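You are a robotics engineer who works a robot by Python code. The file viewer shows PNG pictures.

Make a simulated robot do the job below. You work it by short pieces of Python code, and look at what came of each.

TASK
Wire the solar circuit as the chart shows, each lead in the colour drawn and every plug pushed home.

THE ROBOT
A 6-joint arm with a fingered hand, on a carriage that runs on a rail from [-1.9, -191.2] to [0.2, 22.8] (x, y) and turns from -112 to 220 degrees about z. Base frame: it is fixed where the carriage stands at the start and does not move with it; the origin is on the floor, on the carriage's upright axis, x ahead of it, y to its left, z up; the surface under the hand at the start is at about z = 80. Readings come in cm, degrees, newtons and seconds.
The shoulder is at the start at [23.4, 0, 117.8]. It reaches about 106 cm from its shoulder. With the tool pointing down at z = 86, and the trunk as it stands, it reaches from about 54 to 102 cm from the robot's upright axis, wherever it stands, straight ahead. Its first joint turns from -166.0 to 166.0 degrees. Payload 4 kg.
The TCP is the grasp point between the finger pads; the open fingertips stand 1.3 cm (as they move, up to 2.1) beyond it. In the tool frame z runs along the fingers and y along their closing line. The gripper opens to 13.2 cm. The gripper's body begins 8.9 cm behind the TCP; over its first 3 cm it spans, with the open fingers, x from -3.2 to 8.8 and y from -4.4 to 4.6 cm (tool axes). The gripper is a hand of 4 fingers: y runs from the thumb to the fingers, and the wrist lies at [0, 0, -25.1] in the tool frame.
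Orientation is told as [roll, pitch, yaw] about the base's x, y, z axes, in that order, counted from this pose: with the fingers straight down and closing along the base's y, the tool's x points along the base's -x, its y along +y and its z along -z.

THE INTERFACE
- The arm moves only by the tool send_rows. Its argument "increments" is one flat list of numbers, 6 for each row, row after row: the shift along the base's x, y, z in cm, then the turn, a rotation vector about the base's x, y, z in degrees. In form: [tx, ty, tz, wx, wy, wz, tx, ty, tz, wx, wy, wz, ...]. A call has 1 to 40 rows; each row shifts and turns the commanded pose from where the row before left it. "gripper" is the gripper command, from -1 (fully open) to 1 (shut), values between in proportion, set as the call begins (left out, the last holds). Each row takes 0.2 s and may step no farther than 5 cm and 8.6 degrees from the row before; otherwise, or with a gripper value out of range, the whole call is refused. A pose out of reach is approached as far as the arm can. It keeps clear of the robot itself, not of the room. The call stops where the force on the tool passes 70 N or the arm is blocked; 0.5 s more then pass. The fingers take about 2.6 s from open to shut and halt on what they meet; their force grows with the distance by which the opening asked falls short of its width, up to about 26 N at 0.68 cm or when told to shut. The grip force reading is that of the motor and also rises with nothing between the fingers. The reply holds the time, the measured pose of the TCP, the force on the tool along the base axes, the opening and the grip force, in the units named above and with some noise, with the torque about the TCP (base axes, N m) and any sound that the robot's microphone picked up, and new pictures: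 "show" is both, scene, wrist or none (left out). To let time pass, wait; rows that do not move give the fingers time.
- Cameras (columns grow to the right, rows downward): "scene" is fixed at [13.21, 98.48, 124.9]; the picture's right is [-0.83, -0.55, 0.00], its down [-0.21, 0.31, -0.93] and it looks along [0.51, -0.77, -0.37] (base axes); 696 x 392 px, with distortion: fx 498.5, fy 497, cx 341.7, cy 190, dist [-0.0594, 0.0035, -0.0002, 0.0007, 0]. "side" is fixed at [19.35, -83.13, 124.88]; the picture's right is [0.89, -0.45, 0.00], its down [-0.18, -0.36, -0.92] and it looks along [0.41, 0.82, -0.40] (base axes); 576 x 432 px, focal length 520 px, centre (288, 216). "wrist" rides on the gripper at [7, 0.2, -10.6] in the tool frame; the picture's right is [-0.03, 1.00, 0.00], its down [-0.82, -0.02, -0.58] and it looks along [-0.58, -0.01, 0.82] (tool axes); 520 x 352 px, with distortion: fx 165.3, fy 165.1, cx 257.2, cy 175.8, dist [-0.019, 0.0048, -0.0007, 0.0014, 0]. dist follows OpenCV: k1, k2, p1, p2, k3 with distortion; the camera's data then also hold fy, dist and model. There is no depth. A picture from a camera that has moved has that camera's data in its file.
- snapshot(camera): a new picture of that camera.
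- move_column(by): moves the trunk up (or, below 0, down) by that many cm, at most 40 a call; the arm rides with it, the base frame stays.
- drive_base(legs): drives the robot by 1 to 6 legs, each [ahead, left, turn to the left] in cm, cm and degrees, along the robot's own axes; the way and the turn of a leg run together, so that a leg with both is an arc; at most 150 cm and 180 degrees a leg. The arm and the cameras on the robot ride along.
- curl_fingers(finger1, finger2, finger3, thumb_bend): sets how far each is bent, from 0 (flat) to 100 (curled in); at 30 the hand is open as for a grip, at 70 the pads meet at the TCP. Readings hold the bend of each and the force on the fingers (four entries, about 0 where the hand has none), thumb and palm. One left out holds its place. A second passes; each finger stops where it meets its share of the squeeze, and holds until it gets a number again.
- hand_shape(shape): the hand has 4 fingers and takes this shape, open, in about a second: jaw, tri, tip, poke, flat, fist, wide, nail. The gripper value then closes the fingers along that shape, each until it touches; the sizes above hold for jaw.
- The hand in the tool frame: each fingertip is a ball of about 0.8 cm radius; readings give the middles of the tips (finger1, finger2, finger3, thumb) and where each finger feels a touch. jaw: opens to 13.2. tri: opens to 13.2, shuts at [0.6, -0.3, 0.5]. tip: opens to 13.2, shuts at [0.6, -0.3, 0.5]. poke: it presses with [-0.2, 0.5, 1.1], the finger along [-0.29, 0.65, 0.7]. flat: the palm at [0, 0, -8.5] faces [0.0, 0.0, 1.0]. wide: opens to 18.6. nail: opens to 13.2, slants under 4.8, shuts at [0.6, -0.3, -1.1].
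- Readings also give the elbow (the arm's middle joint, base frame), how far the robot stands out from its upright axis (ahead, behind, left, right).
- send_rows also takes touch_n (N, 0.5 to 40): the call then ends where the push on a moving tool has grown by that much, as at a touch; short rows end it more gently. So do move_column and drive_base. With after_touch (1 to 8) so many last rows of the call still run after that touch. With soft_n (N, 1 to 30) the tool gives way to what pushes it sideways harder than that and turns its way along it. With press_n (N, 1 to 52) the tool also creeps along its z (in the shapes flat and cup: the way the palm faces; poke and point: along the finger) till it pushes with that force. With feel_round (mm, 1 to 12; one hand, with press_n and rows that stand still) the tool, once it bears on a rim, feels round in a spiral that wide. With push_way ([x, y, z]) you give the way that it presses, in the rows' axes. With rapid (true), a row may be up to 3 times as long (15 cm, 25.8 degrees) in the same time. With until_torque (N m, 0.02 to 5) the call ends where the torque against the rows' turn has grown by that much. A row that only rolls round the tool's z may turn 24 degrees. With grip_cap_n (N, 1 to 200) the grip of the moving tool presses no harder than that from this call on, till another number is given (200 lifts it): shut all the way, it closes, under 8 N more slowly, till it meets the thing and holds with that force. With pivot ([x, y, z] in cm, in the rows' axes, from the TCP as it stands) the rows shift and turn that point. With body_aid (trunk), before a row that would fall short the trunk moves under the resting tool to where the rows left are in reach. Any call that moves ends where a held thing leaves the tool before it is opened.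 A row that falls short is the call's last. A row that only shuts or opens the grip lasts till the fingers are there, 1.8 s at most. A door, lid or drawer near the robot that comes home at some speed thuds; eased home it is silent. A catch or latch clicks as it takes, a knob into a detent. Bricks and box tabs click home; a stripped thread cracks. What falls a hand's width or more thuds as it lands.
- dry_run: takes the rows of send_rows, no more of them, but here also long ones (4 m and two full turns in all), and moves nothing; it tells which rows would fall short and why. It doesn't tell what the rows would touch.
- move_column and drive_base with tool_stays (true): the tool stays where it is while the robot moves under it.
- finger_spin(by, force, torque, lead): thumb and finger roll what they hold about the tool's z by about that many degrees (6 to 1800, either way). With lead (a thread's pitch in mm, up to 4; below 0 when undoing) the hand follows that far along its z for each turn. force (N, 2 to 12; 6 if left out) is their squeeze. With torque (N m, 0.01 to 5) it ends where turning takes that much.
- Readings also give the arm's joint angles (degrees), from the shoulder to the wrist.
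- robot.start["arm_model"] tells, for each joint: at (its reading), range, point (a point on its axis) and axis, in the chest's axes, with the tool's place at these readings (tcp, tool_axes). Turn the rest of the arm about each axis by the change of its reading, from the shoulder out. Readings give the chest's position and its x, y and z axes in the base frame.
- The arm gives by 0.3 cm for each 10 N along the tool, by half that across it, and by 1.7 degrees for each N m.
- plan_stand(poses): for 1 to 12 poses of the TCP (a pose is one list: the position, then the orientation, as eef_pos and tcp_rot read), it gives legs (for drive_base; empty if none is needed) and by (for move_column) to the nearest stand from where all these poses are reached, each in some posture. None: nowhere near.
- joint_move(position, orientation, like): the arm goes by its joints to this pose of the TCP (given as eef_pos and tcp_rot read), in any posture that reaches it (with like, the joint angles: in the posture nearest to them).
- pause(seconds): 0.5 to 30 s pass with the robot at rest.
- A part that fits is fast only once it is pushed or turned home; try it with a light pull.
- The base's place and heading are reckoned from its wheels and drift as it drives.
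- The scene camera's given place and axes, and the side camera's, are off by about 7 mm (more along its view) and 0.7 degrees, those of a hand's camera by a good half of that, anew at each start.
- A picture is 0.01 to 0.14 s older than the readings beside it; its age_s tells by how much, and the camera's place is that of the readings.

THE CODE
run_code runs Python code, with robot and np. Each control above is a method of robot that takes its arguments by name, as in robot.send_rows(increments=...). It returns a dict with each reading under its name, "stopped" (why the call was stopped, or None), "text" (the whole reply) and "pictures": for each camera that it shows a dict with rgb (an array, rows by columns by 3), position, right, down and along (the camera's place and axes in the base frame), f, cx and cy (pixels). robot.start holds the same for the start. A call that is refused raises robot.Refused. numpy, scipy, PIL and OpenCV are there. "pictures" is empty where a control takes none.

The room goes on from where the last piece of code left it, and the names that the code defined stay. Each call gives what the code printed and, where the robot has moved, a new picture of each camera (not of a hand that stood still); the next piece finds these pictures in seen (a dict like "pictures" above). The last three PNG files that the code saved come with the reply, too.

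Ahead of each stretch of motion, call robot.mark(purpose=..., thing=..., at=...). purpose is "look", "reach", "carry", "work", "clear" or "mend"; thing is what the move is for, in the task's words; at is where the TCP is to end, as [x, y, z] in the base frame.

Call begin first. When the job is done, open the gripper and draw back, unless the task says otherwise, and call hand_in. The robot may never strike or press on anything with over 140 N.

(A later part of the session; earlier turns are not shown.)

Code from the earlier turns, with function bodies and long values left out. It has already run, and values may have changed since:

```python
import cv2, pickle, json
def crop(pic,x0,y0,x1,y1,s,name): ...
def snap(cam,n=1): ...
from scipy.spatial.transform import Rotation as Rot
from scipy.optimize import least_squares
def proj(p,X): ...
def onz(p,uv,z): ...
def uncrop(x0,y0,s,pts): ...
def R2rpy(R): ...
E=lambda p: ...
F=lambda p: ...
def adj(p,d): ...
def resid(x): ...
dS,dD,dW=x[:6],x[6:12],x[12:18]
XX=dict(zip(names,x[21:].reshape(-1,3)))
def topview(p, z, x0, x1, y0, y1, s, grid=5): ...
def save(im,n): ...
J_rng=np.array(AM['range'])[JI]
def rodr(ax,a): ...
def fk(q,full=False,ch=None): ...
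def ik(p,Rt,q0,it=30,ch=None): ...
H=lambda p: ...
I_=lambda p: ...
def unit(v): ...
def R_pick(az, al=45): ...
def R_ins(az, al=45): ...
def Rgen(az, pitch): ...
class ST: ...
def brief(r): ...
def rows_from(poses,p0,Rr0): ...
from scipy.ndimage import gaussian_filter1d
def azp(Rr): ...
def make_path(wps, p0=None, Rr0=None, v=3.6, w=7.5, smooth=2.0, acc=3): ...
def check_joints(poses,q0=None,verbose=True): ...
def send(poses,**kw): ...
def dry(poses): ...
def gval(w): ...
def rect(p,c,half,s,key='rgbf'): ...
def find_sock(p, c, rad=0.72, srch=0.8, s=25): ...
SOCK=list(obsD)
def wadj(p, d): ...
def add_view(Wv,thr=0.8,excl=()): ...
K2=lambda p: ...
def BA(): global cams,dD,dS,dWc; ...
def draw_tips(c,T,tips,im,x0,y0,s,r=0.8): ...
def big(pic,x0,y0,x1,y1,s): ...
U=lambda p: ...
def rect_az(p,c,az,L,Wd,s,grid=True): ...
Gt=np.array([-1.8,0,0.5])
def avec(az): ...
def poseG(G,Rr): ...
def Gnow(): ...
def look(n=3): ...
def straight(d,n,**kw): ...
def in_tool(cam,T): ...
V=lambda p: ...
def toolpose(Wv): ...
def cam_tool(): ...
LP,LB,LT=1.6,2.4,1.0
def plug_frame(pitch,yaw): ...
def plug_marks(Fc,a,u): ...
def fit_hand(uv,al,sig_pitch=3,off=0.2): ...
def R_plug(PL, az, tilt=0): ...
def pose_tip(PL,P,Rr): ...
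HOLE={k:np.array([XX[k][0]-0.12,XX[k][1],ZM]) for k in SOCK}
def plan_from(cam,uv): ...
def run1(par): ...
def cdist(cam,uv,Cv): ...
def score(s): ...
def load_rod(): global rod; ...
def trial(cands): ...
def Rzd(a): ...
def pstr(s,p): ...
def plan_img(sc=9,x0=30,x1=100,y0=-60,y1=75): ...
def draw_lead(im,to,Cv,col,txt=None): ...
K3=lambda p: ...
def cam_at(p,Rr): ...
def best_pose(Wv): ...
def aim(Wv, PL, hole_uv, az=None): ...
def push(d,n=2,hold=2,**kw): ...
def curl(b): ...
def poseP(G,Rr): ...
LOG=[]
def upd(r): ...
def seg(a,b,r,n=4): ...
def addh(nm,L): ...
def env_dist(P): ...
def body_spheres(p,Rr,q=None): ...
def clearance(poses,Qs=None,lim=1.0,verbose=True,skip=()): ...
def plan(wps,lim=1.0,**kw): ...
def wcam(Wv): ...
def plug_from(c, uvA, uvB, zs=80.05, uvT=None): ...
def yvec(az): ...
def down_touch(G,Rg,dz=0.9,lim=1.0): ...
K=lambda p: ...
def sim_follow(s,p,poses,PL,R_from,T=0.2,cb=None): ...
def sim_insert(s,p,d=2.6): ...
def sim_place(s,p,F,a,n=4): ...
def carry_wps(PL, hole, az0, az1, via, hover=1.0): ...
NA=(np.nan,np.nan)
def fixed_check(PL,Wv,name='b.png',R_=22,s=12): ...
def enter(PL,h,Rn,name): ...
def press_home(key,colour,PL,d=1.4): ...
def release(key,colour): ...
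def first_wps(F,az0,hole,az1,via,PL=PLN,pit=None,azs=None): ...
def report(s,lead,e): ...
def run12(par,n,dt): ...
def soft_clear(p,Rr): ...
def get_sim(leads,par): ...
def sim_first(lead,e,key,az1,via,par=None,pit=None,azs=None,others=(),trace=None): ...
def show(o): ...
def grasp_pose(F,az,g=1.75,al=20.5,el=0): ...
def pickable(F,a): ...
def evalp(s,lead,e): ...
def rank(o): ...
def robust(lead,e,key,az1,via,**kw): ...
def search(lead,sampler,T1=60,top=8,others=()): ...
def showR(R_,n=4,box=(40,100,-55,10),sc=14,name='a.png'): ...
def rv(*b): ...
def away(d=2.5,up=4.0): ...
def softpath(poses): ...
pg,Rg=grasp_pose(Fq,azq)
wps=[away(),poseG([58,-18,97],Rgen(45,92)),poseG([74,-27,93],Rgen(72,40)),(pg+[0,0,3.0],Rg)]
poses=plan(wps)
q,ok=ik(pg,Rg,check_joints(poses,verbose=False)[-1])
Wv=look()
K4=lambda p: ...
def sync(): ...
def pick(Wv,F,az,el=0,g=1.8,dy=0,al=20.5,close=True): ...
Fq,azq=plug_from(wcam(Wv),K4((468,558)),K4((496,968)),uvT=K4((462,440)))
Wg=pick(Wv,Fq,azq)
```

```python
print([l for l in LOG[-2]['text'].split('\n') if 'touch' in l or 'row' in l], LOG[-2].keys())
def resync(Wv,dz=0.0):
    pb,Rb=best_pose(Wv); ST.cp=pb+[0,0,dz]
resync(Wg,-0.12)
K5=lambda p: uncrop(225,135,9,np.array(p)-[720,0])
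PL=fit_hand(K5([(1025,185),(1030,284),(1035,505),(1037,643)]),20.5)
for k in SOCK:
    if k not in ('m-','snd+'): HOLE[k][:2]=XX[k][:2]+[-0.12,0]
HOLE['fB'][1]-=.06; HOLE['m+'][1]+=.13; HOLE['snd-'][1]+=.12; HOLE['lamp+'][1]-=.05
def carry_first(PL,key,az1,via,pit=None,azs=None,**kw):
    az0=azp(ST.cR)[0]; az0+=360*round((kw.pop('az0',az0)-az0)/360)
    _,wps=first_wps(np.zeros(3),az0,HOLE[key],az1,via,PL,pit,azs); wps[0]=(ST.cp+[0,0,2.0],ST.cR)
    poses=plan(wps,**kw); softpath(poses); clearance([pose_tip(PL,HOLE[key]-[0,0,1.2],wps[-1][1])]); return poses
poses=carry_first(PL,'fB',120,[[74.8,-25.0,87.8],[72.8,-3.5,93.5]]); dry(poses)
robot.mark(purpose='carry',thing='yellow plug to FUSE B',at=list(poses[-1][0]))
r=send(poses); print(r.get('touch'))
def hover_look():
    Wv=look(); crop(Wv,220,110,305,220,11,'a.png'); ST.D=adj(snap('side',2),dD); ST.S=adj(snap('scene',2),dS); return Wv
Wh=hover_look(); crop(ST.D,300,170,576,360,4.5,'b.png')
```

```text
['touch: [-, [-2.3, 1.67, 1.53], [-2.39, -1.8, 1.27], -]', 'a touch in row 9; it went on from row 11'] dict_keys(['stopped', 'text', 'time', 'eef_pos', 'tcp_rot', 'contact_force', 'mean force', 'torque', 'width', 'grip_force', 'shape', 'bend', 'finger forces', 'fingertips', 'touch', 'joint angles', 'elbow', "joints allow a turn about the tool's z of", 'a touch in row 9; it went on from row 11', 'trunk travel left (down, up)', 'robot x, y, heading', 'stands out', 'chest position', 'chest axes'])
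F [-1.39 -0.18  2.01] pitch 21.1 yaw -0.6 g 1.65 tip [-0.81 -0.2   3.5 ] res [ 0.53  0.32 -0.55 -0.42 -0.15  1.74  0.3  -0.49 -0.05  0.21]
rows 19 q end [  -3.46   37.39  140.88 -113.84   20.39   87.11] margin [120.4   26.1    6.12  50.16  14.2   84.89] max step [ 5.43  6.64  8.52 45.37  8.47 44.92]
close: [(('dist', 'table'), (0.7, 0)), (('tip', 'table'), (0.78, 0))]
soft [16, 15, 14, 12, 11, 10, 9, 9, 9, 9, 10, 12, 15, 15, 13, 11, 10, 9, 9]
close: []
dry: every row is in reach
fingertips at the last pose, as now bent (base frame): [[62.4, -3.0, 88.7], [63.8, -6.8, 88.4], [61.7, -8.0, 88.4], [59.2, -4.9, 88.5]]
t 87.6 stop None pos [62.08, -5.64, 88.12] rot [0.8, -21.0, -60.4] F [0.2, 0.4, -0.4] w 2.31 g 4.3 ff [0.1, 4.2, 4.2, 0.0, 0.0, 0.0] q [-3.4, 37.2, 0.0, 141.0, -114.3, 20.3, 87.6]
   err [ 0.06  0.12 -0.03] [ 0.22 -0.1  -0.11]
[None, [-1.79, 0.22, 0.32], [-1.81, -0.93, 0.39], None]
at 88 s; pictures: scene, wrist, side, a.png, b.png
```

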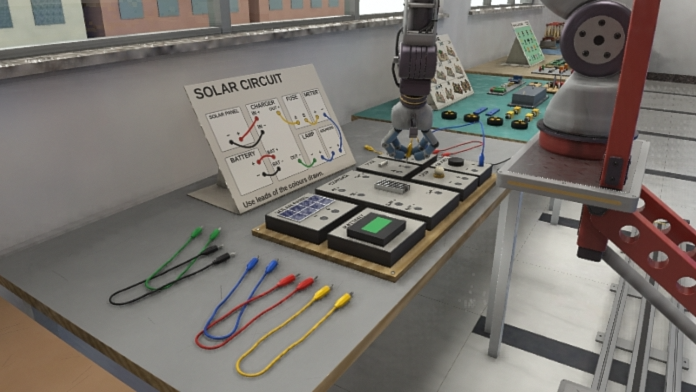

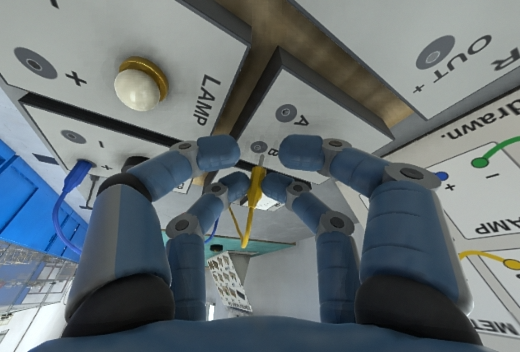

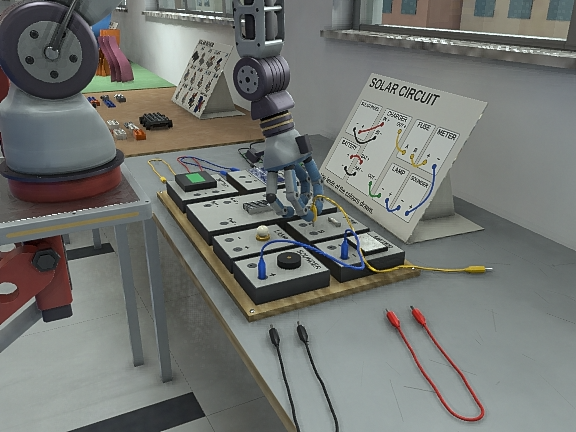

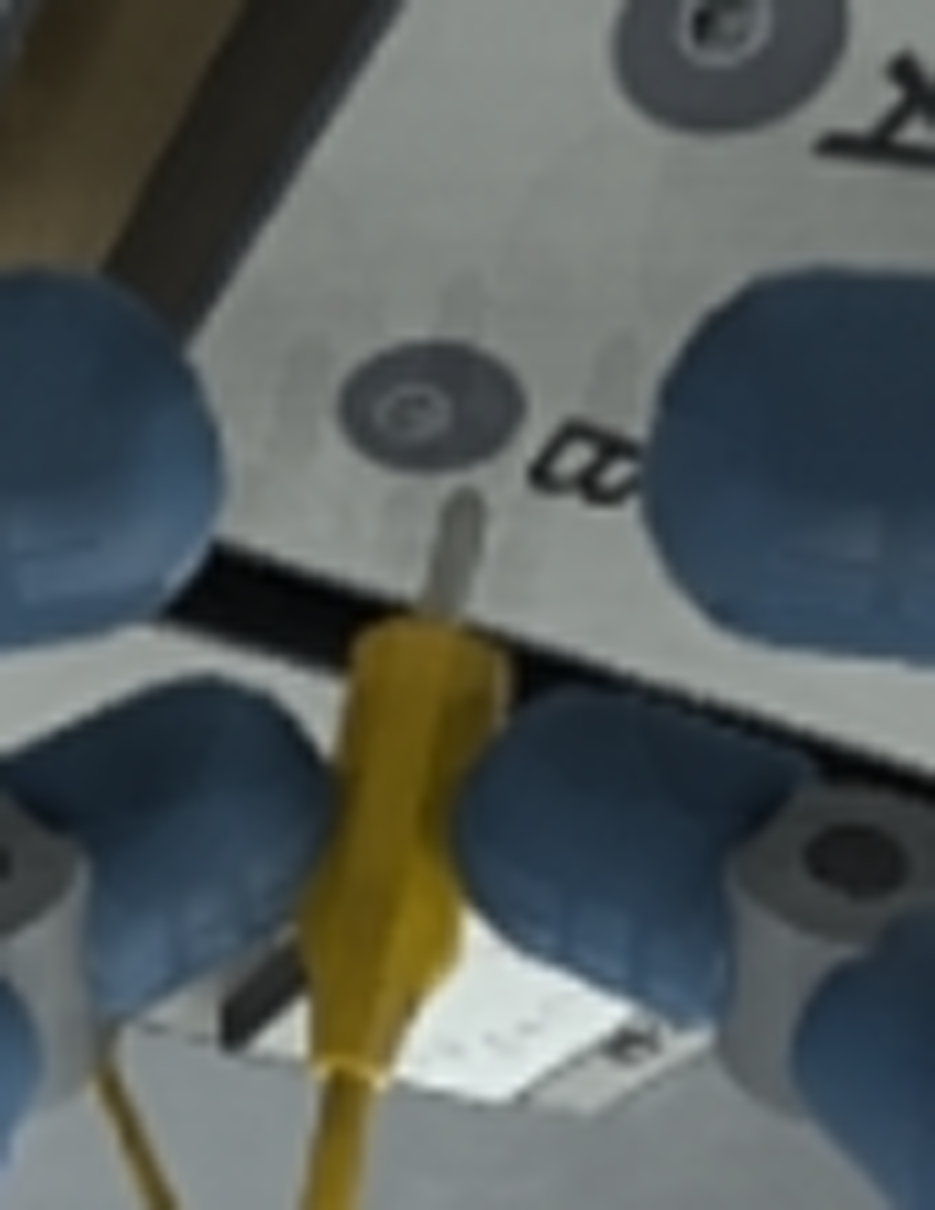

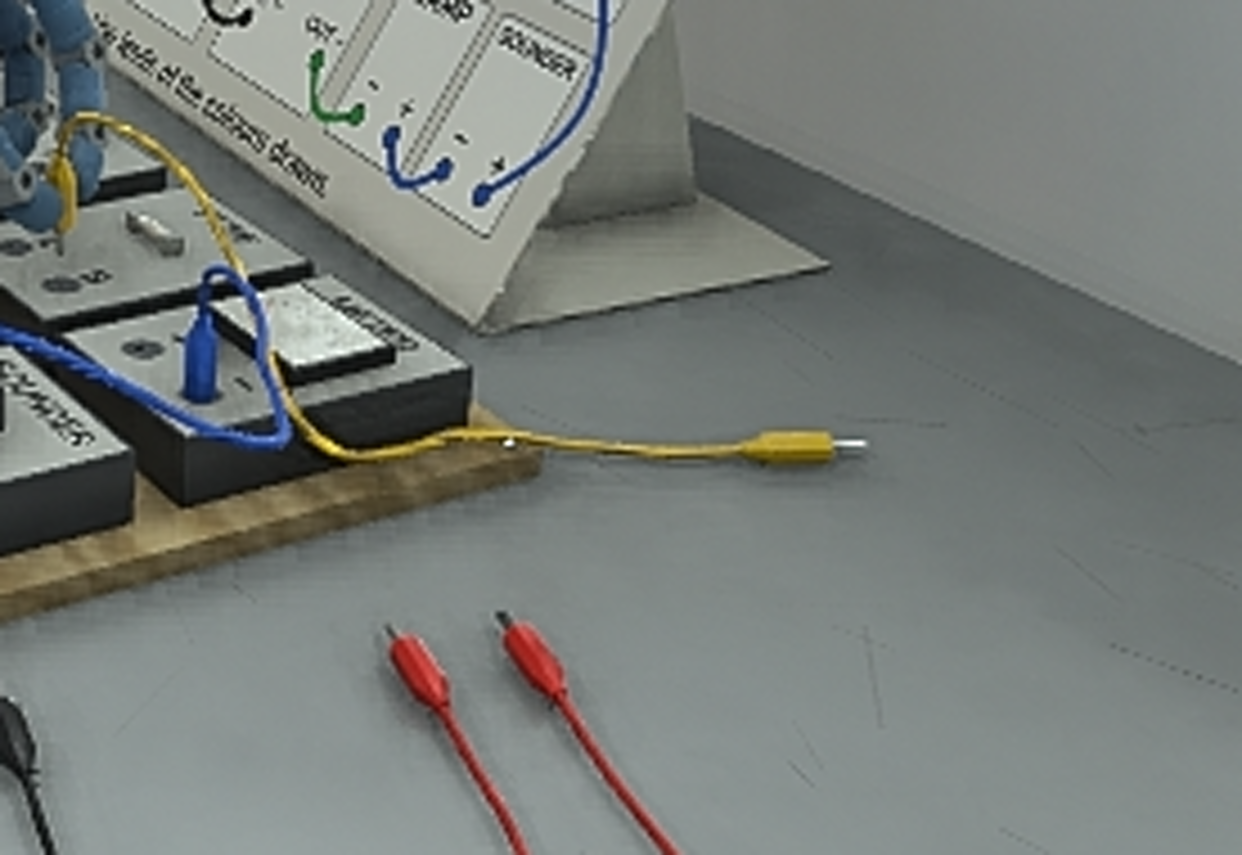

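```python
K6=lambda p: uncrop(300,170,4.5,p)
Pq=onz(ST.D,K6([(866,443),(833,444),(745,449)]),80.6); print(Pq); a2=unit(Pq[0]-Pq[2]); F2=Pq[1]; print(pickable(F2-[0,0,.05],a2),soft_clear(*grasp_pose(F2,pickable(F2,a2)[0])))
PL=fit_hand(K3([(468,485),(425,620),NA,(348,1066)]),22,sig_pitch=3)
h,Rn=aim(Wh,PL,K3((413,412)))
fixed_check(PL,Wh)
q,ok=ik(*pose_tip(PL,h,Rn),ST.q); print(q); clearance([pose_tip(PL,h-[0,0,1.3],Rn)])
```

```text
[[ 87.66 -27.43  80.6 ]
 [ 86.46 -26.92  80.6 ]
 [ 83.11 -25.69  80.6 ]]
(np.float64(-20.966433860166546), np.float64(0.0), (-1.93, 'plug m-'), array([ 63.02, -17.94,  91.42])) -3.7484373161984266
F [-1.28 -0.2   1.94] pitch 25.6 yaw 10.1 g 1.55 tip [-0.6   0.08  3.36] res [-1.44  0.58  1.62 -0.52 -0.56  0.15  0.03  1.21]
hole [62.77 -7.61 84.17] tip [63.   -7.23 85.23] d [-0.24 -0.38 -1.06] axis [ 0.12  0.16 -0.98] zoff 0.02
[ -9.01  42.14 134.84 -84.64  27.64  60.97]
close: [(('idle', 'box4'), (0.52, 0)), (('dist', 'box4'), (0.66, 0)), (('tip', 'box4'), (0.72, 0))]
at 88 s; pictures: b.png
```

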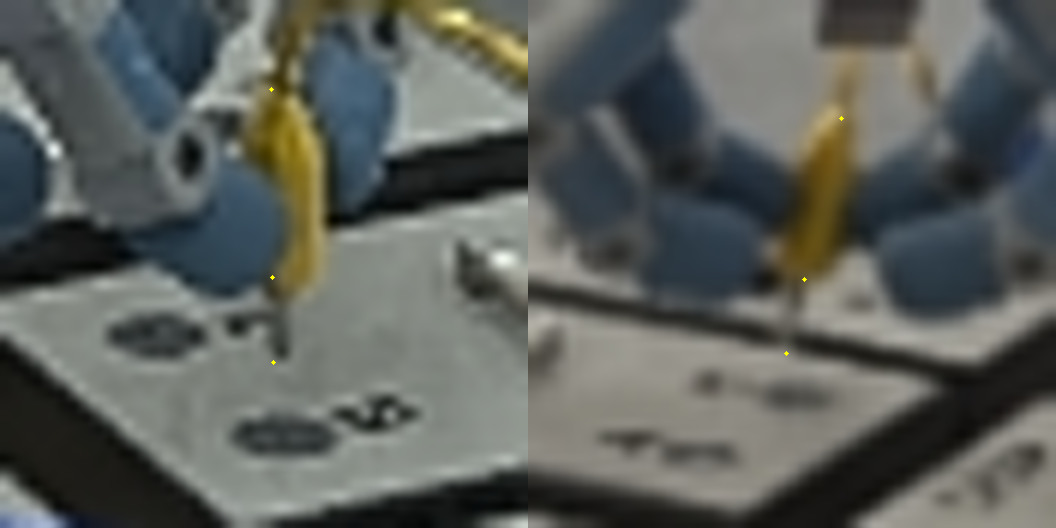

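```python
def fixed_check(PL,Wv,name='b.png',R_=22,s=12,org=None):
    p,Rr=best_pose(Wv); ims=[]; ST.org={}
    for nm,c in (('D',ST.D),('S',ST.S)):
        P=p+np.array([PL['tip'],PL['F'],PL['F']-3.4*PL['a']])@Rr.T; uv=proj(c,P); u0,v0=(uv[1]-R_).astype(int)
        u0=int(np.clip(u0,0,c['rgb'].shape[1]-2*R_)); v0=int(np.clip(v0,0,c['rgb'].shape[0]-2*R_))
        if org: u0,v0=org[nm]
        ST.org[nm]=(u0,v0); im=big(c,u0,v0,u0+2*R_,v0+2*R_,s)
        for w in (uv-[u0,v0]+.5)*s-.5: cv2.circle(im,tuple(int(a) for a in w),2,(255,0,255),-1)
        ims.append(im)
    save(np.hstack(ims),name)
def fit_all(Wv,uv,al,extra,sig_pitch=4,off=0.25,soff=0.12):
    # extra: list of (camera 'D'/'S', distance from the front face along the axis, picture point in the check picture)
    ctl=cam_tool(); uv=np.array(uv,float); ok=np.isfinite(uv[:,0]); Gm=np.array([-1.8,0,0.4]); p,Rr=best_pose(Wv)
    ex=[(ST.D if c=='D' else ST.S,d,uncrop(*ST.org[c],12,np.array(w)-[528*(c=='S'),0])) for c,d,w in extra]
    def res(x):
        a,u=plug_frame(x[3],x[4]); e=(proj(ctl,plug_marks(x[:3],a,u))-uv)/np.array([[.3,.35],[.3,.3],[.3,.7],[.35,.3]])
        r=[e[ok].ravel(),[((Gm-x[:3])@u-off)/soff,(x[3]-al)/sig_pitch],x[5:]/0.06]
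        for c,d,w in ex: r.append((proj(c,p+x[5:]+Rr@(x[:3]+d*a))[0]-w)/np.array([.35,.7]))
        return np.concatenate(r)
    s=least_squares(res,[-1.3,0,2,al,0,0,0,0]); x=s.x; a,u=plug_frame(x[3],x[4])
    print('F',x[:3],'pitch %.1f yaw %.1f g %.2f off %.2f'%(x[3],x[4],(x[:3]-Gm)@a,(Gm-x[:3])@u),'tip',x[:3]+LP*a,x[5:],'res',s.fun)
    return dict(F=x[:3],a=a,u=u,tip=x[:3]+LP*a)
fixed_check(PL,Wh); org=dict(ST.org)
PL=fit_all(Wh,K3([(468,485),(428,620),NA,(348,1066)]),22,[('D',1.6,(281,359)),('D',-3.4,(286,88)),('S',1.6,(788,349)),('S',-3.4,(843,110))])
fixed_check(PL,Wh,org=org)
h,Rn=aim(Wh,PL,K3((413,412))); clearance([pose_tip(PL,h-[0,0,1.3],Rn)])
```

```text
F [-1.34 -0.19  2.02] pitch 26.8 yaw 10.4 g 1.60 off 0.32 tip [-0.63  0.1   3.43] [ 0.03 -0.04  0.06] res [-0.78  0.25  0.95 -0.01 -0.24  0.24  0.57  1.21  0.42 -0.74  0.92 -0.28  0.54 -0.81  0.58 -0.57  0.36 -0.44  0.76]
hole [62.77 -7.61 84.17] tip [63.04 -7.26 85.18] d [-0.28 -0.35 -1.01] axis [ 0.12  0.18 -0.98] zoff 0.02
close: [(('idle', 'box4'), (0.47, 0)), (('dist', 'box4'), (0.7, 0)), (('tip', 'box4'), (0.75, 0))]
at 88 s; pictures: b.png
```

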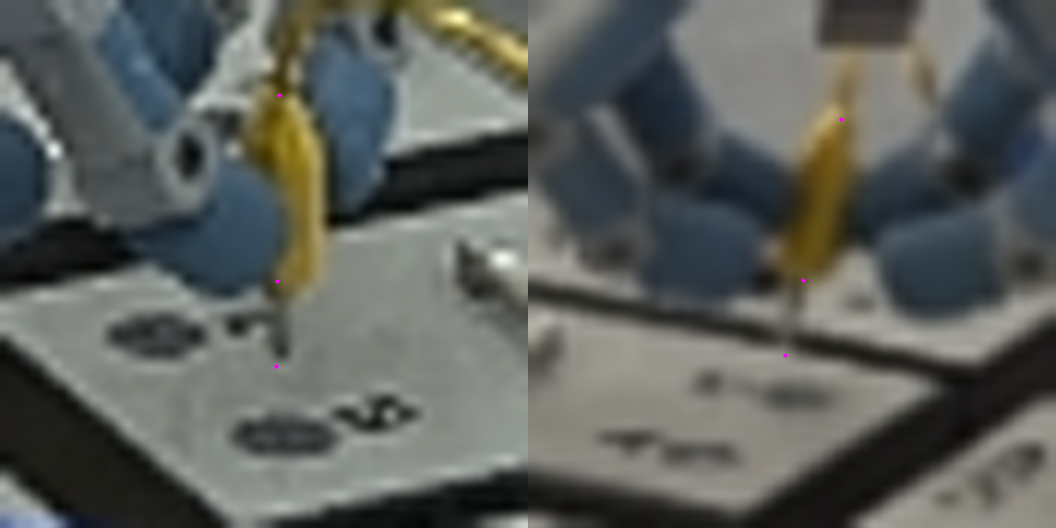

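```python
robot.mark(purpose='work',thing='yellow plug into FUSE B',at=list(pose_tip(PL,h-[0,0,1.3],Rn)[0]))
r=send(make_path([pose_tip(PL,h+[0,0,.55],Rn)],v=0.8,w=4,acc=2)); print(r.get('touch'))
Wh=hover_look(); fixed_check(PL,Wh)
```

```text
t 89.4 stop None pos [62.15, -5.49, 87.42] rot [-11.3, -26.2, -55.5] F [-0.3, -0.3, -0.9] w 2.31 g 3.8 ff [0.0, 4.3, 4.2, 0.0, 0.1, 0.0] q [-9.7, 41.5, 0.0, 135.6, -85.1, 28.5, 62.1]
   err [ 0.07  0.1  -0.05] [ 0.34 -0.15 -0.09]
[None, [-1.78, 0.16, 0.34], [-1.83, -0.93, 0.38], None]
at 90 s; pictures: scene, wrist, side, a.png, b.png
```

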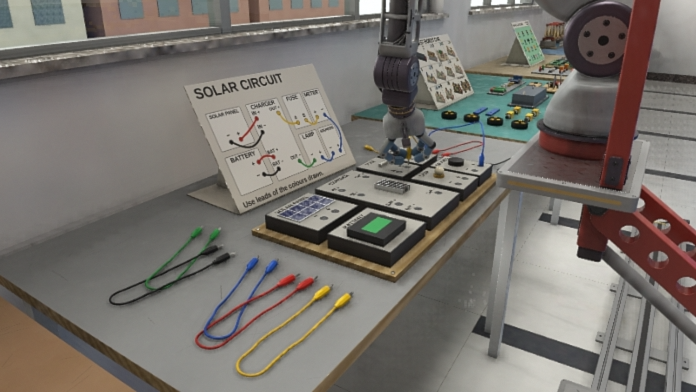

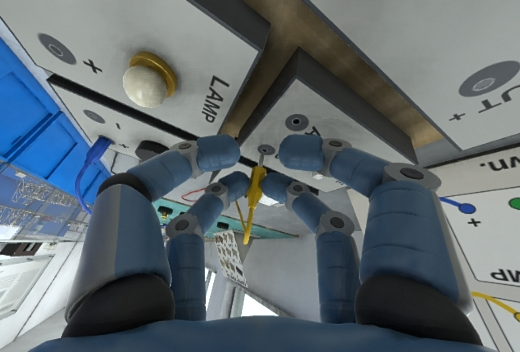

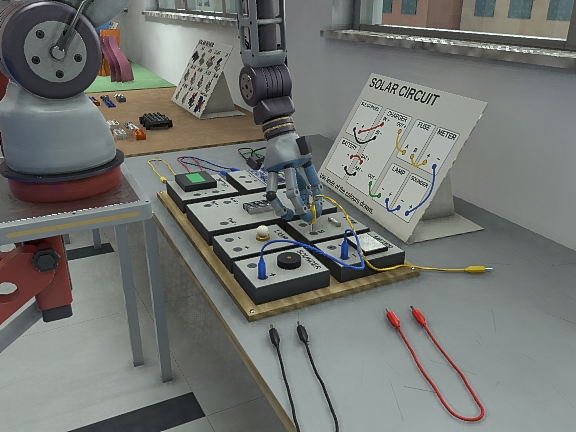

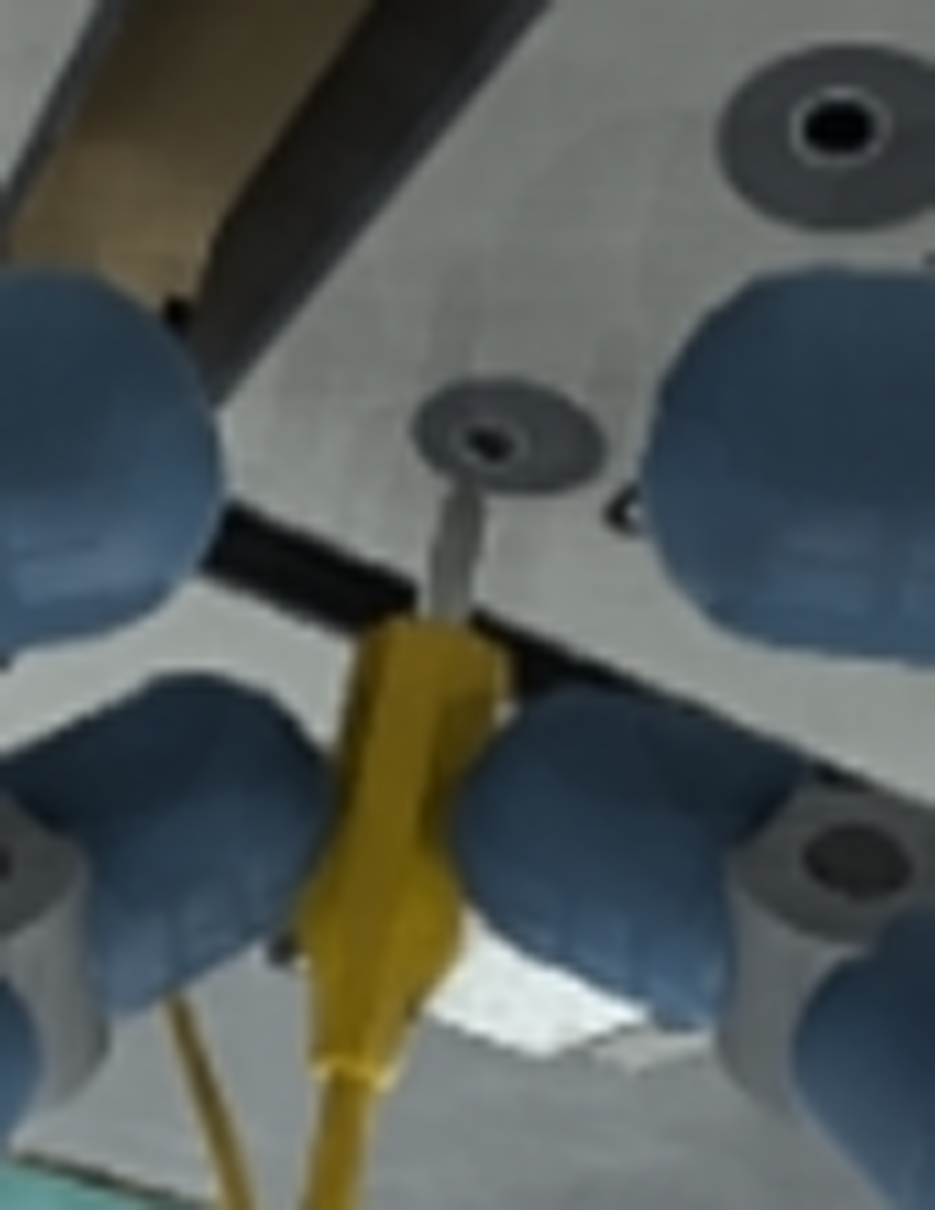

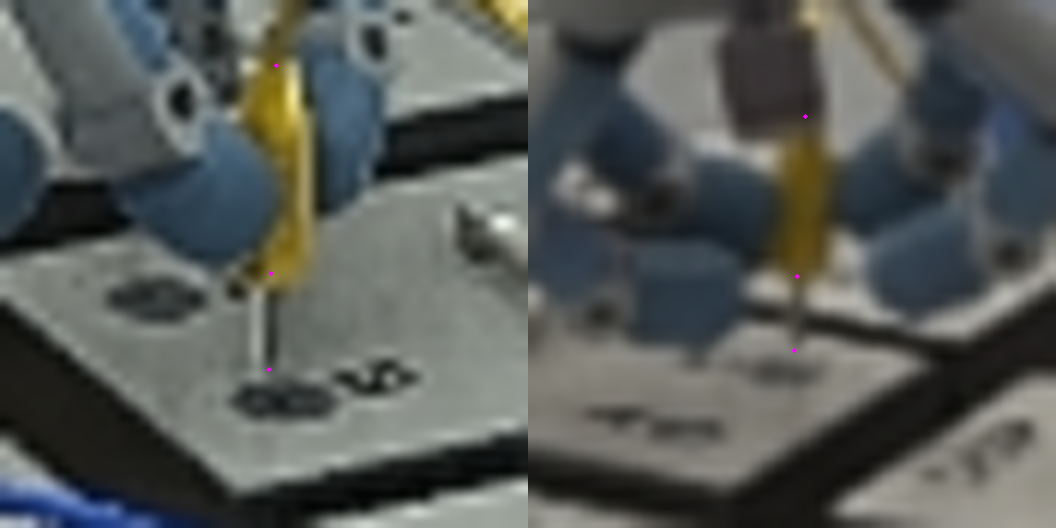

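```python
def insert(Wh,PL,huv,key,label,colour):
    h,Rn=aim(Wh,PL,huv)
    ok=enter(PL,h,Rn,f'{colour} plug into {label}')
    if not ok:
        crop(look(),220,110,305,220,11,'a.png'); return False
    heard,r=press_home(label,colour,PL); print('HEARD',heard)
    return any('snap' in str(x) for x in heard)
ok=insert(Wh,PL,K3((488,442)),'fB','FUSE B','yellow'); print(ok)
```

```text
hole [62.91 -7.64 84.16] tip [62.77 -7.61 84.71] d [ 0.14 -0.03 -0.55] axis [ 0.  0. -1.] zoff 0.03
t 91.1 stop None pos [62.19, -5.41, 86.41] rot [-11.7, -26.4, -55.3] F [-0.1, -0.5, 1.3] w 2.31 g 4.3 ff [0.1, 4.3, 4.5, 0.0, 0.0, 0.0] q [-9.8, 43.3, 0.0, 134.6, -85.8, 28.7, 63.0]
   err [-0.03  0.19  0.05] [ 0.25 -0.2  -0.06]
depth 0.50
t 92.1 stop None pos [62.15, -5.55, 85.73] rot [-11.7, -26.5, -55.3] F [0.2, -0.6, 4.1] w 2.31 g 5.5 ff [0.1, 5.7, 5.4, 0.0, 0.1, 0.1] q [-9.8, 44.5, 0.0, 134.4, -87.7, 28.8, 65.3]
   err [-0.07  0.05  0.12] [ 0.16 -0.25 -0.06]
   mean [0.65, 0.01, 4.46] tip [62.83 -7.59 82.99] [None, [-1.9, 0.07, 0.35], [-1.79, -0.98, 0.41], None] [[-1.81, 0.59, 0.09], [-1.81, -1.59, 0.55]] [] []
depth 1.18 [0.1, 5.7, 5.4, 0.0, 0.1, 0.1]
curl 64.5 bend [70.0, 64.0, 64.0, 52.0] ff [0.1, 0.1, 0.1, 0.0, 0.0, 0.0] F [0.04, -0.1, 1.12] [[1.79, 1.7, -1.34], [-1.8, 1.81, 0.54], [-1.76, -1.88, 0.53], [1.77, -2.04, -1.1]] None None
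t 94.4 stop None pos [61.87, -6.05, 87.66] rot [0.3, -22.0, -60.5] F [0.4, -0.3, 0.1] w 2.27 g 0.0 ff [0.0, 0.1, 0.0, 0.0, 0.1, 0.0] q [-3.6, 38.4, 0.0, 141.2, -115.8, 21.8, 89.8]
   err [-0.12  0.    0.05] [ 0.14 -0.24  0.13]
curl 71 bend [70.0, 69.0, 69.0, 96.0] ff [0.0, 8.5, 7.8, 0.0, 0.0, 0.0] F [0.41, 0.14, 1.08] [[1.79, 1.7, -1.34], [-1.82, 0.91, 0.64], [-1.8, -0.88, 0.57], [1.77, -2.04, -1.1]] [None, [-1.77, 0.47, 0.83], [-1.67, -0.44, 0.7], None] None
   HEARD snap
t 97.1 stop None pos [61.99, -6.09, 86.78] rot [0.5, -22.6, -60.6] F [0.3, 1.2, 15.1] w 2.32 g 11.8 ff [0.0, 12.8, 10.6, 0.0, 0.0, 0.1] q [-3.9, 40.3, 0.0, 140.9, -119.4, 23.3, 94.0]
   err [-0.   -0.04  0.57] [-0.3  -0.7   0.11]
   mean [0.92, 1.62, 16.24] tip [63.03 -7.68 83.86] [None, [-1.76, 0.51, 0.71], [-1.79, -0.33, 0.58], None] [[-1.83, 1.11, 0.54], [-1.82, -0.85, 0.54]] ['heard'] []
HEARD ['snap']
True
at 97 s; pictures: scene, wrist, side, a.png
```

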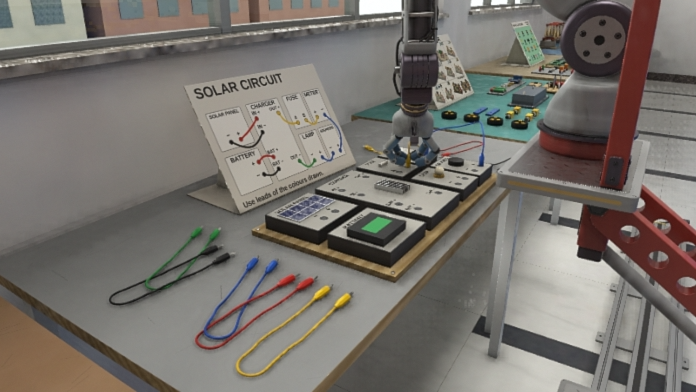

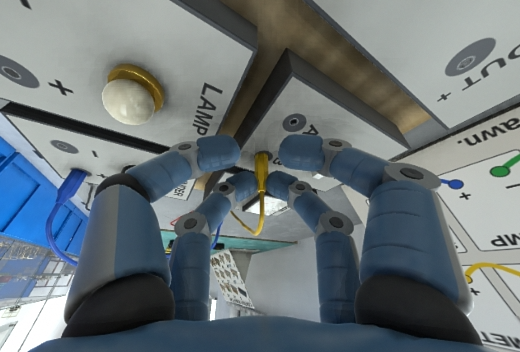

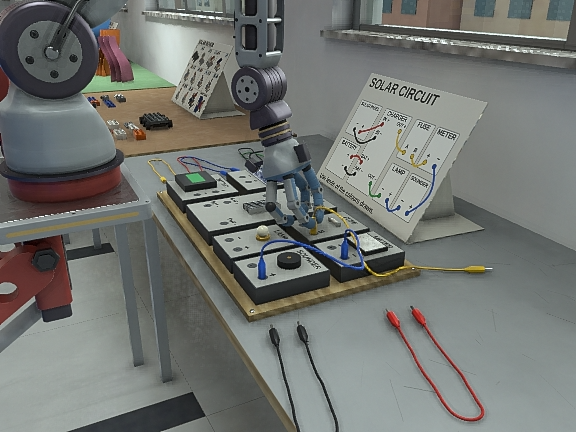

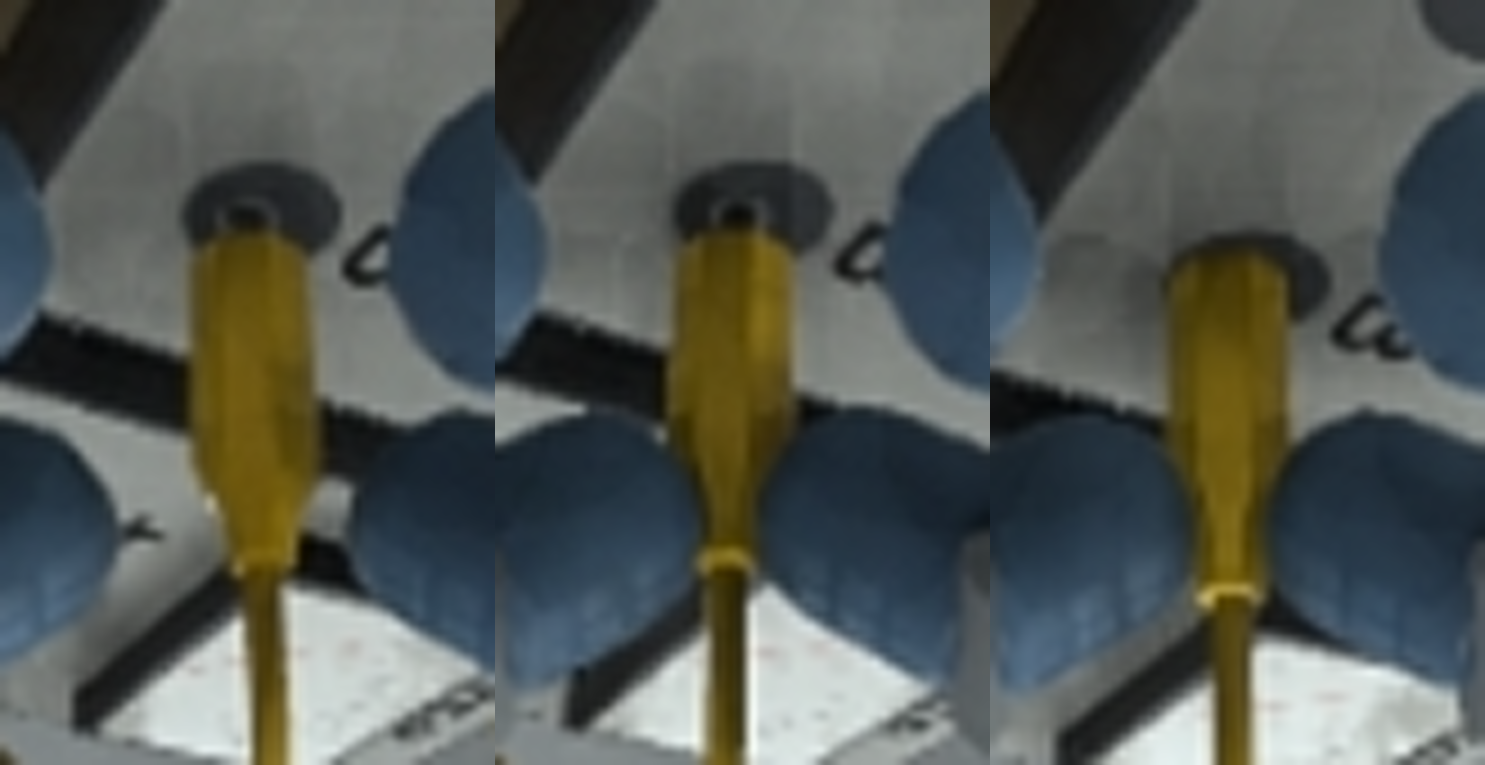

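```python
release('fB','yellow')
ST.D=adj(snap('side',4),dD); ST.S=adj(snap('scene',4),dS)
crop(ST.D,400,245,510,295,12,'b.png'); crop(ST.S,350,130,410,170,14,'c.png')
```

```text
t 98.0 stop None pos [62.05, -6.18, 87.22] rot [0.3, -21.9, -60.4] F [1.8, 1.8, -0.8] w 2.29 g 4.4 ff [0.0, 5.8, 3.2, 0.1, 0.0, 0.0] q [-3.3, 39.2, 0.0, 140.9, -117.3, 22.1, 91.0]
   err [ 0.06 -0.13 -0.09] [ 0.22 -0.19  0.23]
curl 64 bend [70.0, 64.0, 64.0, 51.0] ff [0.0, 0.1, 0.1, 0.1, 0.0, 0.1] F [0.52, 0.4, 0.07] [[1.79, 1.7, -1.34], [-1.88, 1.79, 0.47], [-1.85, -1.84, 0.46], [1.77, -2.04, -1.1]] None None
at 99 s; pictures: scene, wrist, side, a.png, b.png, c.png
```

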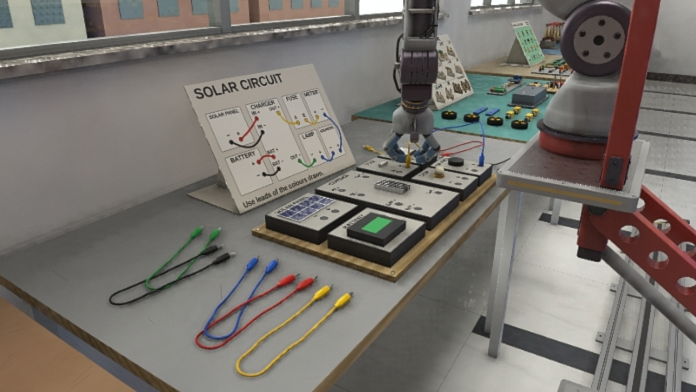

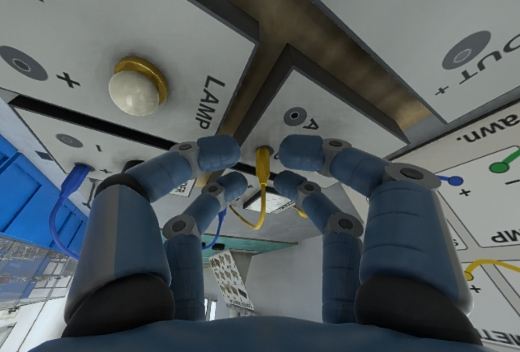

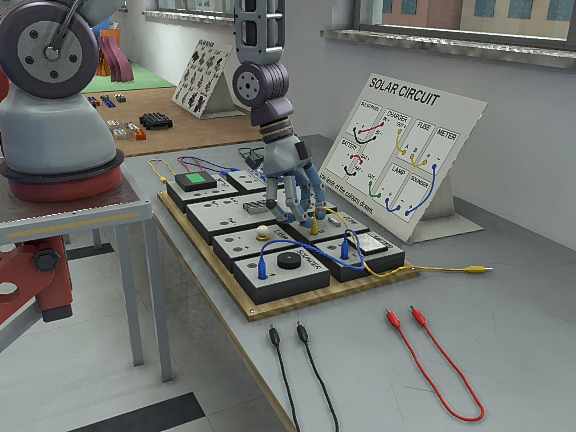

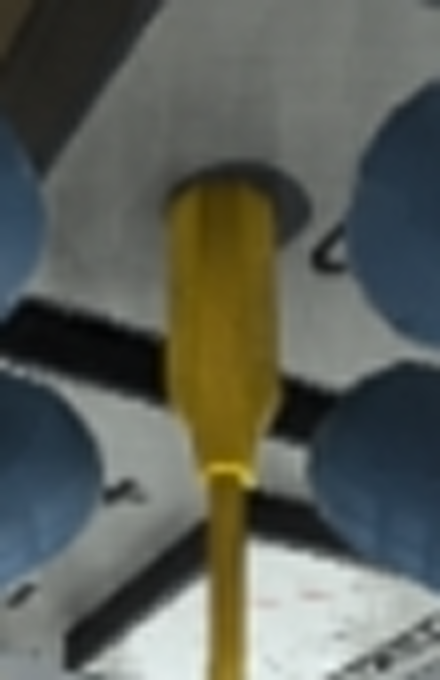

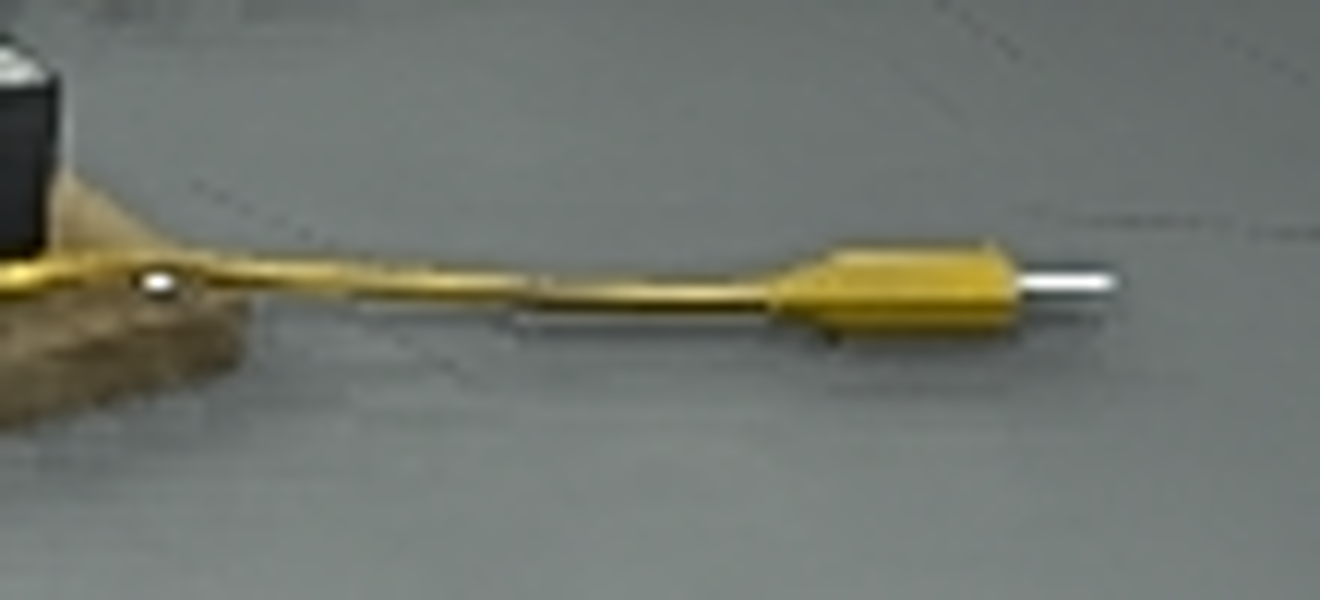

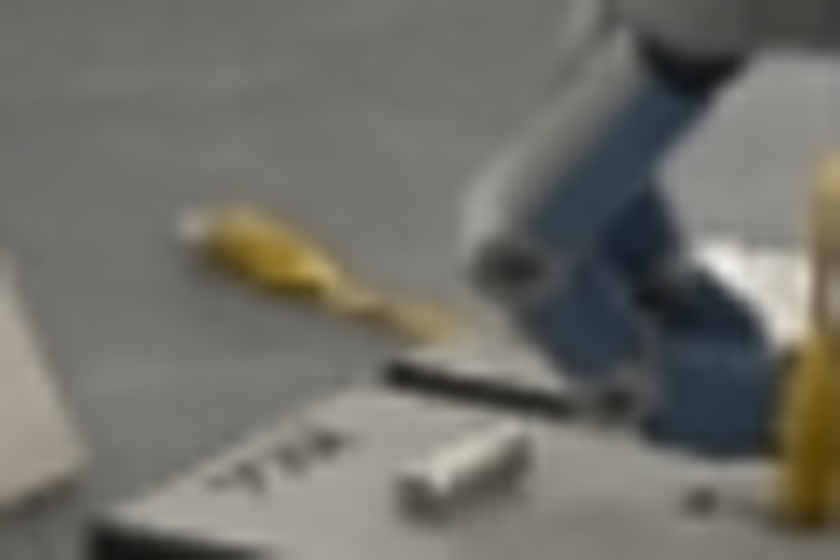

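```python
Pq=onz(ST.D,uncrop(400,245,12,[(1117,281),(1015,286),(770,299)]),80.62); print(Pq); F2=Pq[1]-[0,0,.05]; az2=np.degrees(np.arctan2(*(Pq[0]-Pq[2])[[1,0]])); print(az2)
for al in (24,26,28):
    for daz in (-6,0,6):
        p,Rr=grasp_pose(F2,az2+daz,g=1.9,al=al); q,ok=ik(p,Rr,[20,60,110,0,-55,90]); print(al,daz,q,ok,'soft %.1f'%soft_clear(p,Rr)); clearance([(p,Rr)],[q,q],lim=1.5,skip=('table',))
def joint_path(qs,step=(6,6,7,14,8,16),acc=3):
    # smooth path through joint-space waypoints, as tool poses
    qs=np.array(qs,float); d=np.abs(np.diff(qs,axis=0))/step; s_=np.r_[0,np.cumsum(d.max(1))]; u=np.linspace(0,s_[-1],400)
    Q=np.c_[[np.interp(u,s_,qs[:,k]) for k in range(6)]].T
    if len(qs)>2:
        m=399; Ae=np.r_[2*Q[0]-Q[m:0:-1],Q,2*Q[-1]-Q[-2:-m-2:-1]]; Q=gaussian_filter1d(Ae,0.7/(u[1]-u[0]),axis=0,mode='nearest')[m:m+400]
    PR=[fk(q,ch=ST.chest) for q in Q]; e0=(ST.cp-PR[0][0]); 
    ds=[max(np.linalg.norm(PR[i+1][0]-PR[i][0])/3.6,np.degrees(Rot.from_matrix(PR[i+1][1]@PR[i][1].T).magnitude())/7.5,np.abs((Q[i+1]-Q[i])/step).max()) for i in range(399)]
    s2=np.r_[0,np.cumsum(ds)]; L=s2[-1]; N=int(np.ceil(L))
    while True:
        sp=np.minimum(1,np.minimum(np.arange(1,N+1),np.arange(N,0,-1))/acc)
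        if sp.sum()>=L: break
        N+=1
    t=np.cumsum(sp)/sp.sum()*L; Qn=np.c_[[np.interp(t,s2,Q[:,k]) for k in range(6)]].T
    return [fk(q,ch=ST.chest) for q in Qn],np.r_[[qs[0]],Qn]
```

```text
[[ 87.75 -27.48  80.62]
 [ 86.31 -26.92  80.62]
 [ 82.84 -25.62  80.62]]
-20.717610563567437
24 -6 [ 21.02  67.2  113.8    5.65 -66.99  90.11] True soft -1.0
close: [(('pod', 'box5'), (-1.0, 0)), (('wrist', 'plug m-'), (0.31, 0)), (('palm', 'box5'), (0.58, 0)), (('flange', 'box10'), (0.84, 0)), (('pod', 'box0'), (1.11, 0)), (('flange', 'box5'), (1.24, 0))]
24 0 [ 24.37  67.19 113.87  -3.63 -67.06  89.93] True soft -2.8
close: [(('pod', 'box5'), (0.05, 0)), (('wrist', 'plug m-'), (0.31, 0)), (('palm', 'box5'), (0.74, 0)), (('pod', 'box0'), (1.11, 0)), (('flange', 'box10'), (1.14, 0)), (('flange', 'box5'), (1.31, 0))]
24 6 [ 27.68  67.24 113.28 -12.91 -66.5   89.88] True soft -4.0
close: [(('wrist', 'plug m-'), (0.3, 0)), (('pod', 'box0'), (1.25, 0)), (('palm', 'box5'), (1.27, 0))]
26 -6 [ 21.08  66.18 113.8    5.64 -63.98  90.  ] True soft -0.4
close: [(('pod', 'box5'), (-0.92, 0)), (('palm', 'box5'), (1.03, 0)), (('wrist', 'plug m-'), (1.13, 0)), (('flange', 'box10'), (1.38, 0))]
26 0 [ 24.34  66.18 113.88  -3.62 -64.05  90.  ] True soft -2.1
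close: [(('pod', 'box5'), (0.09, 0)), (('wrist', 'plug m-'), (1.14, 0)), (('palm', 'box5'), (1.17, 0))]
26 6 [ 27.55  66.23 113.29 -12.89 -63.53  90.12] True soft -3.1
close: [(('wrist', 'plug m-'), (1.12, 0))]
28 -6 [ 21.13  65.2  113.72   5.64 -60.93  89.88] True soft 0.2
close: [(('pod', 'box5'), (-0.48, 0)), (('palm', 'box5'), (1.48, 0))]
28 0 [ 24.3   65.2  113.79  -3.62 -60.99  90.07] True soft -1.3
close: [(('pod', 'box5'), (0.24, 0))]
28 6 [ 27.42  65.26 113.22 -12.89 -60.51  90.39] True soft -2.3
close: []
at 99 s; pictures: none, as the robot has not moved
```

```python
def ik_pos(G,q):
    q=np.array(q,float); f=lambda x:(lambda pr:pr[0]+pr[1]@Gt-G)(fk(np.r_[x,q[3:]],ch=ST.chest))
    return np.r_[least_squares(f,q[:3]).x,q[3:]]
def jplan(qs,end,lim=1.0,**kw):
    poses,Qs=joint_path(qs,**kw); n=len(poses)
    poses[-1]=end; print('rows',n,'margin',np.minimum(Qs-J_rng[:,0],J_rng[:,1]-Qs).min(0),'end err',fk(Qs[-1],ch=ST.chest)[0]-end[0])
    clearance(poses,Qs,lim); softpath(poses); return poses,Qs
def ptab(poses,Qs=None):
    for i,(p,Rr) in enumerate(poses): print(i,p+Rr@Gt,np.round(azp(Rr)),'roll %.0f'%np.degrees(np.arcsin(Rr[2,1])),'' if Qs is None else np.round(Qs[i+1]))
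q0,_=ik(ST.cp,ST.cR,ST.q,ch=ST.chest); qa,_=ik(*away(2.0,5),q0,ch=ST.chest)
pg,Rg=grasp_pose(F2,az2+4,g=1.9,al=27); hov=(pg+[0,0,3.2],Rg)
qe,_=ik(*hov,[25,62,113,-9,-60,90],ch=ST.chest)
qm=ik_pos(np.array([74,-14,97.]),[10,35,120,-45,-8,90]); qn=ik_pos(np.array([84,-24.5,91.]),[20,50,115,-14,-48,90])
print(q0,qa,qm,qn,qe)
poses,Qs=jplan([q0,qa,qm,qn,qe],hov); ptab(poses,Qs); dry(poses)
```

```text
[  -3.75   39.07  140.47 -114.69   21.8    88.87] [ -6.85  30.14 142.84 -94.92  20.31  71.03] [ 16.71  27.96 129.45 -45.    -8.    90.  ] [ 25.68  49.01 121.07 -14.   -48.    90.  ] [ 26.44  61.33 116.12  -9.96 -60.48  90.5 ]
rows 24 margin [137.56  56.67   5.43  49.31  54.52  81.5 ] end err [-0. -0. -0.]
close: [(('tip', 'plug fB'), (0.88, 0))]
soft [9, 10, 11, 11, 11, 11, 11, 11, 11, 11, 11, 11, 12, 13, 14, 14, 13, 12, 11, 11, 9, 4, 2, 0]
0 [62.75 -7.4  88.68] [119. 112.] roll -0 [  -4.   37.  141. -110.   21.   85.]
1 [62.38 -6.89 90.68] [117. 112.] roll 1 [  -5.   33.  142. -101.   20.   78.]
2 [62.29 -6.73 91.79] [110. 109.] roll 3 [ -4.  31. 141. -92.  18.  75.]
3 [62.56 -6.86 92.08] [104. 107.] roll 6 [ -2.  30. 140. -87.  15.  75.]
4 [63.04 -7.06 92.22] [ 97. 104.] roll 8 [ -1.  30. 139. -82.  13.  76.]
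5 [63.67 -7.32 92.34] [ 90. 101.] roll 10 [  1.  29. 138. -78.  11.  77.]
6 [64.46 -7.63 92.51] [83. 98.] roll 12 [  3.  29. 137. -75.   9.  79.]
7 [65.38 -8.01 92.74] [76. 94.] roll 13 [  5.  29. 136. -71.   7.  80.]
8 [66.42 -8.48 93.06] [68. 90.] roll 15 [  6.  29. 135. -67.   4.  82.]
9 [67.58 -9.06 93.47] [61. 86.] roll 16 [  8.  29. 134. -63.   2.  83.]
10 [68.84 -9.75 93.96] [54. 82.] roll 16 [ 10.  29. 133. -59.   0.  85.]
11 [ 70.19 -10.57  94.51] [46. 77.] roll 17 [ 12.  29. 132. -55.  -2.  86.]
12 [ 71.62 -11.49  95.07] [39. 72.] roll 16 [ 14.  29. 131. -51.  -5.  87.]
13 [ 73.14 -12.47  95.53] [32. 68.] roll 16 [ 15.  29. 130. -47.  -8.  88.]
14 [ 74.81 -13.44  95.68] [25. 63.] roll 14 [ 17.  30. 129. -43. -11.  89.]
15 [ 76.65 -14.32  95.26] [19. 58.] roll 12 [ 18.  32. 128. -39. -16.  90.]
16 [ 78.57 -15.31  94.39] [13. 52.] roll 10 [ 20.  35. 127. -34. -22.  90.]
17 [ 80.37 -16.74  93.49] [ 7. 47.] roll 8 [ 21.  39. 125. -29. -28.  90.]
18 [ 81.92 -18.66  92.67] [ 1. 43.] roll 6 [ 23.  42. 124. -25. -34.  90.]
19 [ 83.14 -21.02  91.81] [-5. 38.] roll 4 [ 24.  45. 123. -20. -41.  90.]
20 [ 84.04 -23.66  90.34] [-10.  33.] roll 2 [ 25.  49. 121. -15. -47.  90.]
21 [ 84.52 -25.43  87.38] [-14.  30.] roll 1 [ 26.  55. 119. -12. -54.  90.]
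22 [ 84.55 -26.08  85.13] [-16.  28.] roll 0 [ 26.  59. 117. -11. -58.  90.]
23 [ 84.49 -26.37  83.99] [-17.  27.] roll 0 [ 26.  61. 116. -10. -60.  90.]
dry: every row is in reach
fingertips at the last pose, as now bent (base frame): [[83.9, -28.1, 88.0], [83.9, -28.1, 83.9], [84.9, -24.6, 83.9], [85.1, -24.5, 87.9]]
at 99 s; pictures: scene, wrist, side
```

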